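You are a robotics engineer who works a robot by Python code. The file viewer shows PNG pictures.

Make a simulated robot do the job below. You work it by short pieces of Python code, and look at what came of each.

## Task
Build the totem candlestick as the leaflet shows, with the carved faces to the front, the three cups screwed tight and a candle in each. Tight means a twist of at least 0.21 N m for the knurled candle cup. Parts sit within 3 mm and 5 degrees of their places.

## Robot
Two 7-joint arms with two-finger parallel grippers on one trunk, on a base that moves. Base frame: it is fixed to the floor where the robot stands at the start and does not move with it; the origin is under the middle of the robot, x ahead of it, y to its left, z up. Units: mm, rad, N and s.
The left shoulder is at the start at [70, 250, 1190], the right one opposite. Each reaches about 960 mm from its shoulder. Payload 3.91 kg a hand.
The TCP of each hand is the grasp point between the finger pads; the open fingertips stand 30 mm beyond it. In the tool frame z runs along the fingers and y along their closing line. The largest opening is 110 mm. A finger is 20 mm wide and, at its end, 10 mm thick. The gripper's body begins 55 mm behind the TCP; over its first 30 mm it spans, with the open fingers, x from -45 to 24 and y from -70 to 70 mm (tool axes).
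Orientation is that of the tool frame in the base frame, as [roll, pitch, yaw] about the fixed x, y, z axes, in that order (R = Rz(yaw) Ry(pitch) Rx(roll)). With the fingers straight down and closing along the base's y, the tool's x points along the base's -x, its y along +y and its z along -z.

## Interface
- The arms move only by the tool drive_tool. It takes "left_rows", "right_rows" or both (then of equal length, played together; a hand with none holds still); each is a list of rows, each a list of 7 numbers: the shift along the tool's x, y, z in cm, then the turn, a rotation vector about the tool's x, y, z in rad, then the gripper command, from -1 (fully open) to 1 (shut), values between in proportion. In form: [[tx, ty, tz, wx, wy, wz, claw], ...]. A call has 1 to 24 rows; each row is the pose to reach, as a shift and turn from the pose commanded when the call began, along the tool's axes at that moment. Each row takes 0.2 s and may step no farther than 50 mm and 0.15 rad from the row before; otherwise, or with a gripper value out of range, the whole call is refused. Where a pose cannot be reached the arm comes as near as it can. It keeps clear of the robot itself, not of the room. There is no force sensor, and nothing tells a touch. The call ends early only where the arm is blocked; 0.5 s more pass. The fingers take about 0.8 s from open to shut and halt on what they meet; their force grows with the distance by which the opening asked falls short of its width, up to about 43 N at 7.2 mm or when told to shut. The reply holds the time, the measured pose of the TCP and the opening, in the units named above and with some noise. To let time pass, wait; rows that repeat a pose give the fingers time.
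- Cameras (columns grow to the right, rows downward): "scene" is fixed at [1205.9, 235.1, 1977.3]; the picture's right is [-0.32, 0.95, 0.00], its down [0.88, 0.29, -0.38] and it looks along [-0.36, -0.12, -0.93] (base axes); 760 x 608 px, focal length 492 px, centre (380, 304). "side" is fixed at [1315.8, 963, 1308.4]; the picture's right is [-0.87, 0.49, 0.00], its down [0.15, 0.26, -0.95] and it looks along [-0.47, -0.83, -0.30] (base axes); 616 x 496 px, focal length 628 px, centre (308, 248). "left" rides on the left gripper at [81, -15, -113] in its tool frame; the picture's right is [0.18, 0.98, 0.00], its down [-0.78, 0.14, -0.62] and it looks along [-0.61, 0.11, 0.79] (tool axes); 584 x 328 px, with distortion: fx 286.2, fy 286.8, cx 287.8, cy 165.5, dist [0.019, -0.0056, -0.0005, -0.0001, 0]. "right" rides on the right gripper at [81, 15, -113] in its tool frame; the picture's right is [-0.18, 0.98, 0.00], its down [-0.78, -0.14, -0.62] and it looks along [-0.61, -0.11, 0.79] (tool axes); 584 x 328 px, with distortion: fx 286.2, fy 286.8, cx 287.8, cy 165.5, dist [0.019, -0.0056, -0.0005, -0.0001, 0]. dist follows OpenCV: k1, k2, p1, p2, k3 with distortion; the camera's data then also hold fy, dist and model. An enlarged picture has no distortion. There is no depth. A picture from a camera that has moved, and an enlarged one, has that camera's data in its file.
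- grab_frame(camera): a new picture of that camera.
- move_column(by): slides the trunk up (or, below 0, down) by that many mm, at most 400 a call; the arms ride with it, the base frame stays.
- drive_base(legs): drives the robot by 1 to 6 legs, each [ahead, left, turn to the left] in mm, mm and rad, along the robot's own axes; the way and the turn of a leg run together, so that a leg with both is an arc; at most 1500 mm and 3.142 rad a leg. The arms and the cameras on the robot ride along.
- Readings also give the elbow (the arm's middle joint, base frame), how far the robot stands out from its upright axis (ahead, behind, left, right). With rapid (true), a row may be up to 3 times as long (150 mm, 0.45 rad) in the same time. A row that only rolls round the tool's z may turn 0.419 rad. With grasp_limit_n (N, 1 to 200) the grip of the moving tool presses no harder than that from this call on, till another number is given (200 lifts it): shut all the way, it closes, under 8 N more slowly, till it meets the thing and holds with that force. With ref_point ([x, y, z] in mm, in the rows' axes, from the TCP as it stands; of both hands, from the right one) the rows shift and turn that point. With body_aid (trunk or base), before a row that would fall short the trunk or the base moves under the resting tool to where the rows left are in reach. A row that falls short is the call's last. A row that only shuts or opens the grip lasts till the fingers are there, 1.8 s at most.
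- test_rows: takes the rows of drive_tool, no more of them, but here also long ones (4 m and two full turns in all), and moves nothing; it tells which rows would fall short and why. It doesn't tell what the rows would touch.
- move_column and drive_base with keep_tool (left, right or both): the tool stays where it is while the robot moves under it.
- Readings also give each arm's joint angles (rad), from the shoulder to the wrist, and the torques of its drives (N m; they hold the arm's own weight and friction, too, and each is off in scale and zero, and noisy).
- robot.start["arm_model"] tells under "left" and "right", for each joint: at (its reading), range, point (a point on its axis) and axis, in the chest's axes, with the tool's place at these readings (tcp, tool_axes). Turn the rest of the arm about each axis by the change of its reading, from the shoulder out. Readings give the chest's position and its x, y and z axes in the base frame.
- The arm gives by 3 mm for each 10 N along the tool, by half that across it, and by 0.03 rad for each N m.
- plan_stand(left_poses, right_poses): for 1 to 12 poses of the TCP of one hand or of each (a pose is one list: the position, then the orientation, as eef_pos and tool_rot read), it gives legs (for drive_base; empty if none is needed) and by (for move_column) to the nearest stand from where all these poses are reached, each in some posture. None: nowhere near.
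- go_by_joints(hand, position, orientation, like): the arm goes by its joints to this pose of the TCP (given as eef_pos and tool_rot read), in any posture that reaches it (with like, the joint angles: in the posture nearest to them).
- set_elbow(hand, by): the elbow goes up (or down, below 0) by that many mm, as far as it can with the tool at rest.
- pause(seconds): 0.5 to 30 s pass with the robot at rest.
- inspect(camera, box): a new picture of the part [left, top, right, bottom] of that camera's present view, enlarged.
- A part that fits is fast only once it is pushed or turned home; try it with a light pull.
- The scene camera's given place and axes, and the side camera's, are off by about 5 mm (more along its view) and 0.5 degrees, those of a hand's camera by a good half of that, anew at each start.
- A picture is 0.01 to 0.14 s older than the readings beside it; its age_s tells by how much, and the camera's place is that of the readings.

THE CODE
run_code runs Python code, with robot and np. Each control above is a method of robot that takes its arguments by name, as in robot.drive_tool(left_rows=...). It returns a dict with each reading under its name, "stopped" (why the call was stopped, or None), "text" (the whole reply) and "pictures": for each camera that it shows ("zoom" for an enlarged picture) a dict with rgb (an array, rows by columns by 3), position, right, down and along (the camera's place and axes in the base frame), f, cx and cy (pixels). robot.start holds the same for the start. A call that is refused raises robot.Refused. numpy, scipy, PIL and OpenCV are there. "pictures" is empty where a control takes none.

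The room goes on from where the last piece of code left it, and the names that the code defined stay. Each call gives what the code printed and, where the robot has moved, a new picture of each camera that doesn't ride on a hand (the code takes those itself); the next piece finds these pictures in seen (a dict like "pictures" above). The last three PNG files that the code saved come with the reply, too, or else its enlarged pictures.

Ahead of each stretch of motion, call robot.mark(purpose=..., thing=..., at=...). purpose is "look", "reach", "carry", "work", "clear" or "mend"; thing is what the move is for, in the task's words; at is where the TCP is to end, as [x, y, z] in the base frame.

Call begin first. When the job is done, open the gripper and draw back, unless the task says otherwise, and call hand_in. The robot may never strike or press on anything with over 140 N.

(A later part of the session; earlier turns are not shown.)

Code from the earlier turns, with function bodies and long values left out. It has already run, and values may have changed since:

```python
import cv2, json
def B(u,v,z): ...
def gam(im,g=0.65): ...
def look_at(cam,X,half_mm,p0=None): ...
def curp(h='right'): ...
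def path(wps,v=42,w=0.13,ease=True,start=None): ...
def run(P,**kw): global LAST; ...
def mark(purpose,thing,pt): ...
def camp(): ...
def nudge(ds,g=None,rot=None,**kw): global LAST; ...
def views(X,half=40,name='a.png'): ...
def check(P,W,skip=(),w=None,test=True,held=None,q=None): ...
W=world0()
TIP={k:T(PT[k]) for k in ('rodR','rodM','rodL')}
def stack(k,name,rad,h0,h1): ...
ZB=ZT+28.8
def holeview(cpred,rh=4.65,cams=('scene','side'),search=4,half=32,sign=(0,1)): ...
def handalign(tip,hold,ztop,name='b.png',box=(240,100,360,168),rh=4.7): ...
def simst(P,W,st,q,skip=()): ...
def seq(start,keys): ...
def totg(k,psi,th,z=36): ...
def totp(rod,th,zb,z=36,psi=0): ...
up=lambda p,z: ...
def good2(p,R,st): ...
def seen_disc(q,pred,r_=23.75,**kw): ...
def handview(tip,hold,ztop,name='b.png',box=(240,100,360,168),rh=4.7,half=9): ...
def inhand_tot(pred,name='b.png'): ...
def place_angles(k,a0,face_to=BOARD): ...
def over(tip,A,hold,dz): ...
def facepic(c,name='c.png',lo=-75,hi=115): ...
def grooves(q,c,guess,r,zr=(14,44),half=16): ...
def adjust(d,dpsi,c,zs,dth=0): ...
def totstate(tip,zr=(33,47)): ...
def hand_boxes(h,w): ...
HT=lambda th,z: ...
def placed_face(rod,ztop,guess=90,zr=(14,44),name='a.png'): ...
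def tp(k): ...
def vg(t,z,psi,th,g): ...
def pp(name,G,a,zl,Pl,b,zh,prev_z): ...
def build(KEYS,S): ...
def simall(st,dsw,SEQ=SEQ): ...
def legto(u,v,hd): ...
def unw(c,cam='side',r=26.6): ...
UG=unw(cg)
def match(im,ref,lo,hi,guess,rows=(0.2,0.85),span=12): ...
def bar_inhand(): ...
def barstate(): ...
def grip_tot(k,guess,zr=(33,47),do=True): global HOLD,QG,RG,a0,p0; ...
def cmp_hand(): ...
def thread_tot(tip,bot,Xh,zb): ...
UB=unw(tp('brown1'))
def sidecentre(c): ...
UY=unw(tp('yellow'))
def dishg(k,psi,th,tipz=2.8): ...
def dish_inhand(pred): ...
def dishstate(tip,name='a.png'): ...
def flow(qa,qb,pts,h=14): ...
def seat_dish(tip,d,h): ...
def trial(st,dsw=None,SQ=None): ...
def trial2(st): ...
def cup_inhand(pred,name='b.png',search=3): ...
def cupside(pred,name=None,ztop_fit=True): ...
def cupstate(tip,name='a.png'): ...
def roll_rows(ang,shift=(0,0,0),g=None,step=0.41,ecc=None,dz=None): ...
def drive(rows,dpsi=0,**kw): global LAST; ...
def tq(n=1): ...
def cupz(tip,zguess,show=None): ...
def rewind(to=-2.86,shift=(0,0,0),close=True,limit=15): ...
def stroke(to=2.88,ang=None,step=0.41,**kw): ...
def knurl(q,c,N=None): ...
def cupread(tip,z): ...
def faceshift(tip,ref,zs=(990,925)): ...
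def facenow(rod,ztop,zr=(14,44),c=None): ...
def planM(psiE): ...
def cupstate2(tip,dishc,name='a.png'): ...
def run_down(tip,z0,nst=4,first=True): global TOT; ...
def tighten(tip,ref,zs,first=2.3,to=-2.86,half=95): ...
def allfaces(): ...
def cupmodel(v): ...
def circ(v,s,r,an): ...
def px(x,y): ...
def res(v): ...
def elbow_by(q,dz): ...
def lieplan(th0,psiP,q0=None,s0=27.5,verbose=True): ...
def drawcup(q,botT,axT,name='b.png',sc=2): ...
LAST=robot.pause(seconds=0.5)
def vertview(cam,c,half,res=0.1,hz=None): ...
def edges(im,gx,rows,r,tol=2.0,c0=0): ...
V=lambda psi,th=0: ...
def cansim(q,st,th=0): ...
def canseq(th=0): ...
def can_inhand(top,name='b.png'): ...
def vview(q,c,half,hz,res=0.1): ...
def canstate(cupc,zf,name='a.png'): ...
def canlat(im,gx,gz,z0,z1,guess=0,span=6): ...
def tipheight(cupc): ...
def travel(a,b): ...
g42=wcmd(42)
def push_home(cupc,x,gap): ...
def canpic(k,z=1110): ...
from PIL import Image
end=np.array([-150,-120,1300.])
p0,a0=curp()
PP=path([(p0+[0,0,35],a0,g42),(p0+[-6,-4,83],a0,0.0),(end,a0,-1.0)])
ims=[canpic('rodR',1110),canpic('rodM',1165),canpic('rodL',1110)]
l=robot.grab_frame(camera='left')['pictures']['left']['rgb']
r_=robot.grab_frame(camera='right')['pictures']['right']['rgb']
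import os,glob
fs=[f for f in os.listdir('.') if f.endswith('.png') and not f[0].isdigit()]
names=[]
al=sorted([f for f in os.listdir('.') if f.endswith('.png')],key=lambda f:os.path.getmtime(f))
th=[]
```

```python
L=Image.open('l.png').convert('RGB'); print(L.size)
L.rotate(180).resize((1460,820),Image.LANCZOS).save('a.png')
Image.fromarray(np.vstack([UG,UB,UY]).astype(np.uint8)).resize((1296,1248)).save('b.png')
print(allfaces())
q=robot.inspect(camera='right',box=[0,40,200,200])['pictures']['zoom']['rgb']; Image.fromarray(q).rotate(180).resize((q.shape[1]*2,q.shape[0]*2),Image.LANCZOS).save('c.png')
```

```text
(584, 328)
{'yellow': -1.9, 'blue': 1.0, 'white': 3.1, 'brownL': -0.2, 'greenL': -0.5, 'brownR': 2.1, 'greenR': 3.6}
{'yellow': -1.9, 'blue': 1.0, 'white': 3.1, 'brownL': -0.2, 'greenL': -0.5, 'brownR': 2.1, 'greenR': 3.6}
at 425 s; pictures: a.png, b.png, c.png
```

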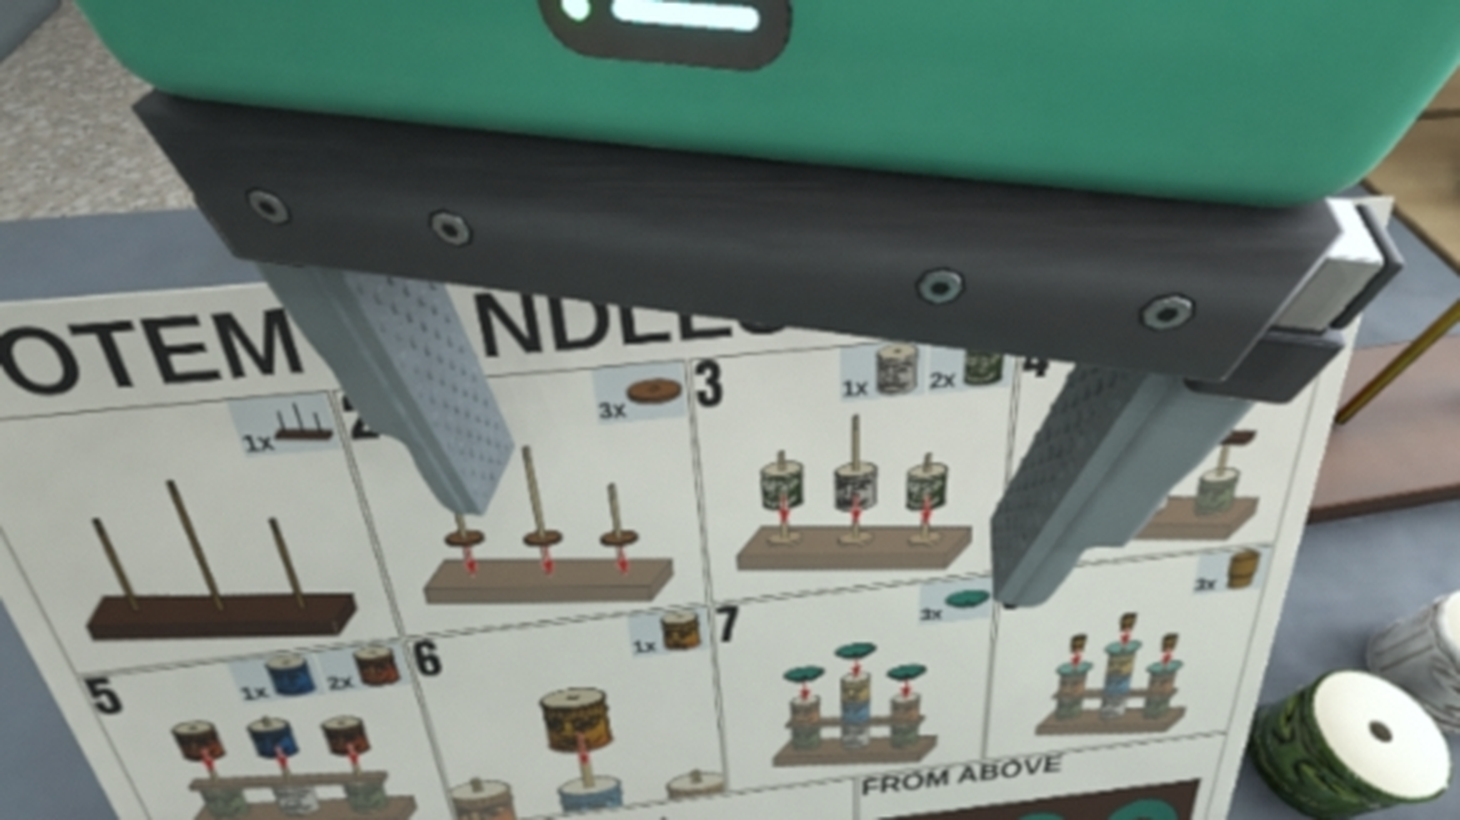

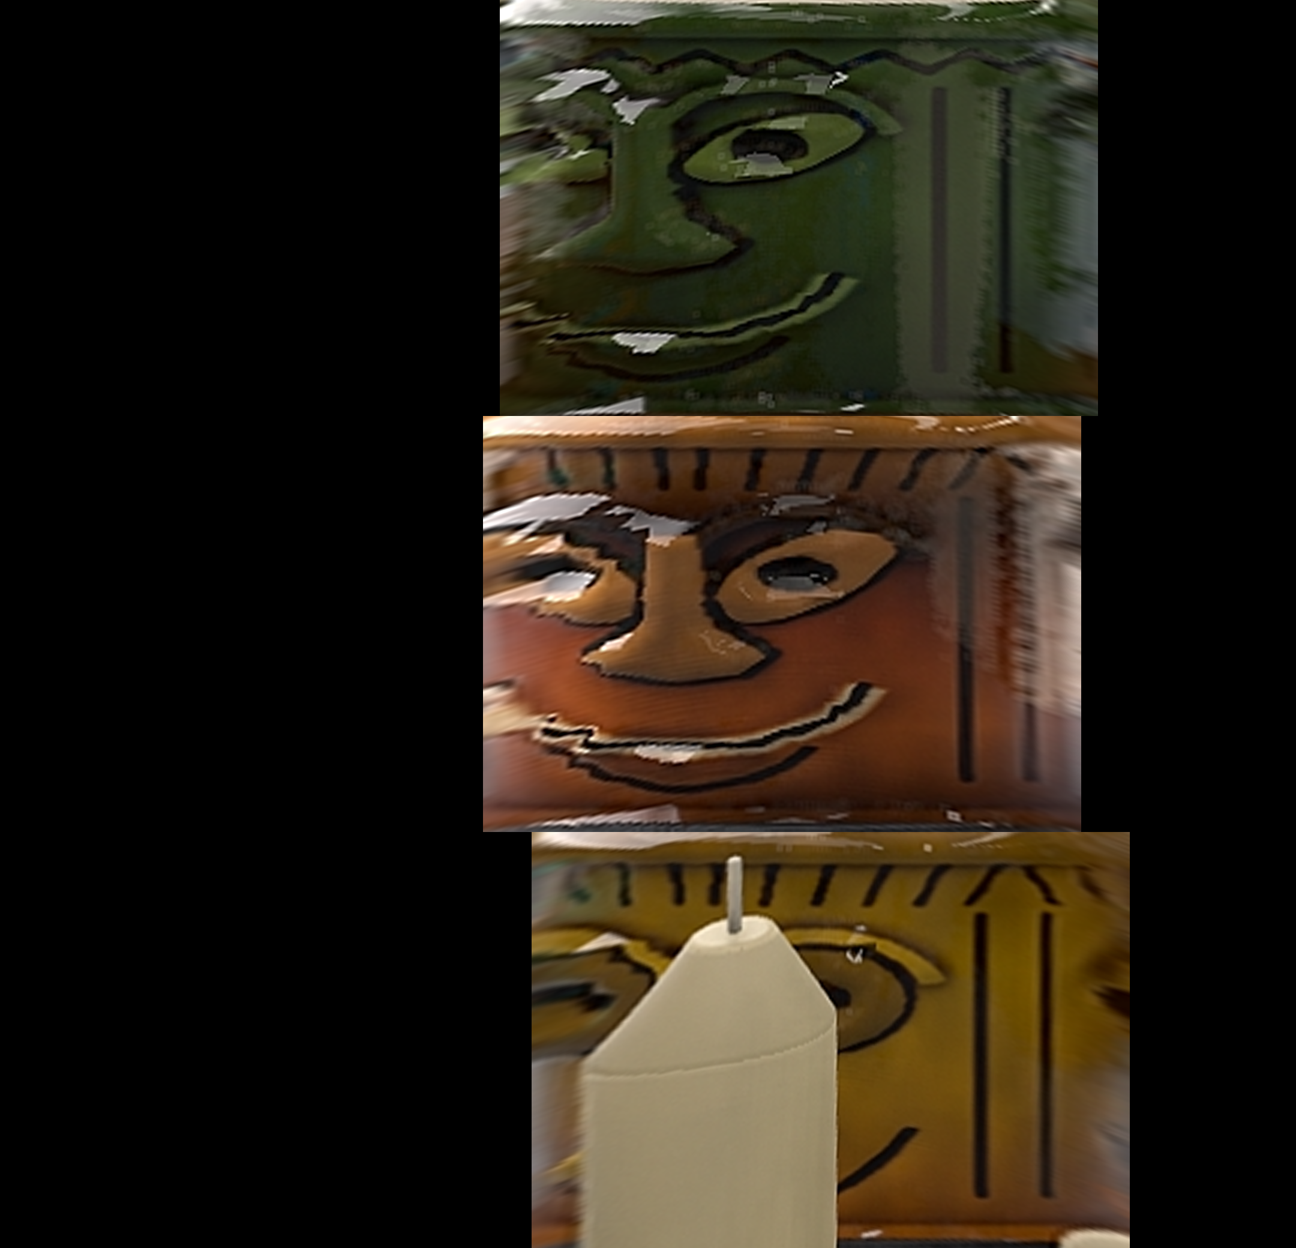

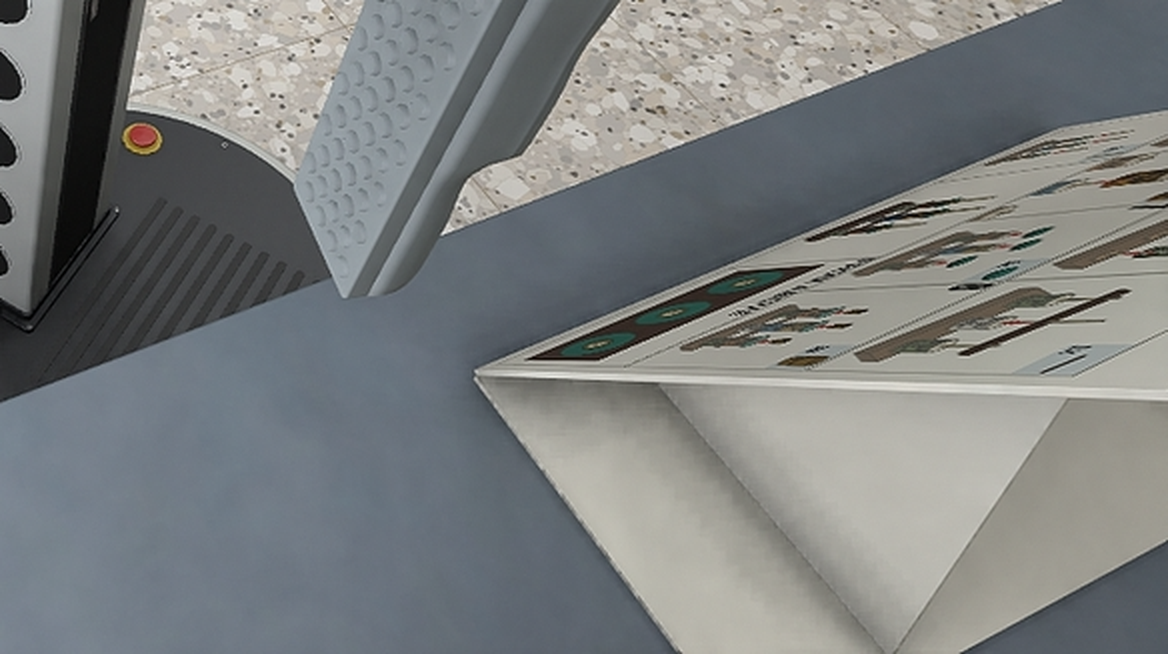

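```python
outs=[]
for nm,rod,z in (('white','rodM',61),('greenR','rodR',61),('brownR','rodR',126),('yellow','rodM',181)):
    c=up(TIP[rod],ZB+z-30); im,gx,gz,t_=vview(look_at('side',B(*c),36),c,33,32); im=gam(im).copy()
    for xx in (-28,-26.2,26.2,28,0):
        j=int(np.argmin(abs(gx-xx))); 
        for y0 in range(0,im.shape[0],80): cv2.line(im,(j,y0),(j,y0+12),(255,0,0),1)
    outs.append(im); print(nm,t_,im.shape)
Image.fromarray(np.vstack([np.hstack(outs[:2]),np.hstack(outs[2:])]).astype(np.uint8)).save('a.png')
```

```text
white [-0.71511261  0.69900927] (641, 661, 3)
greenR [-0.75479536  0.65596033] (641, 661, 3)
brownR [-0.75479536  0.65596033] (641, 661, 3)
yellow [-0.71511261  0.69900927] (641, 661, 3)
at 425 s; pictures: a.png
```

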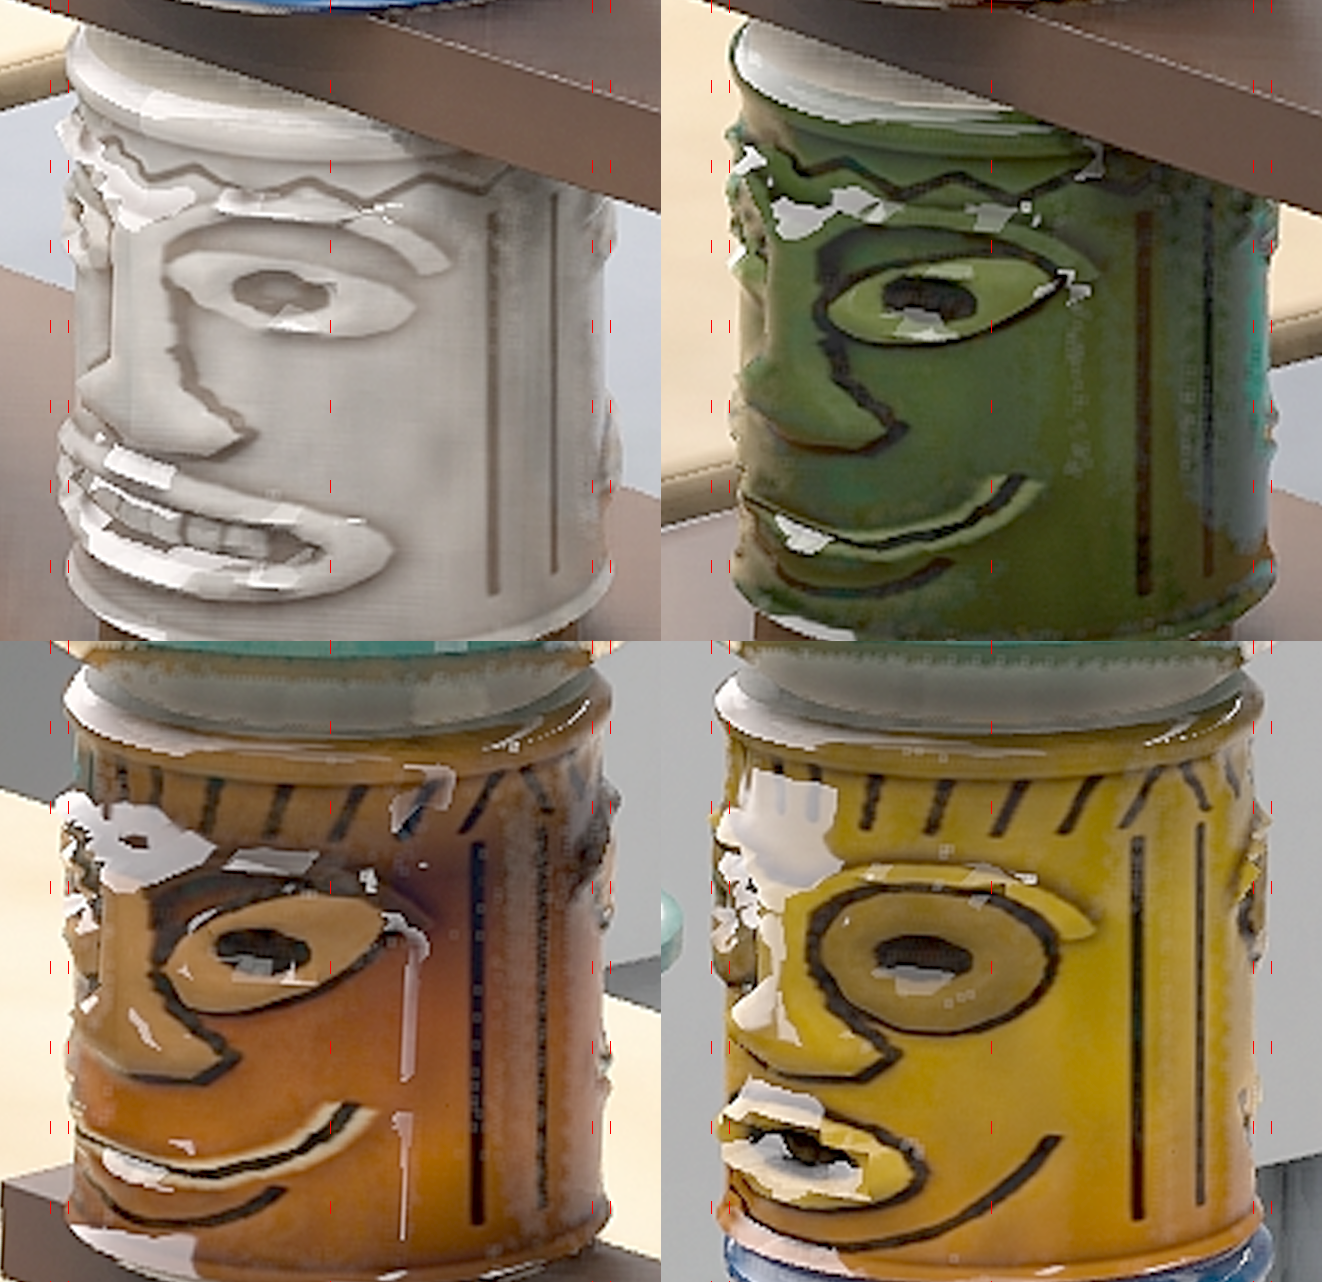

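Request:
hand_in()

```text
Handed in.
```

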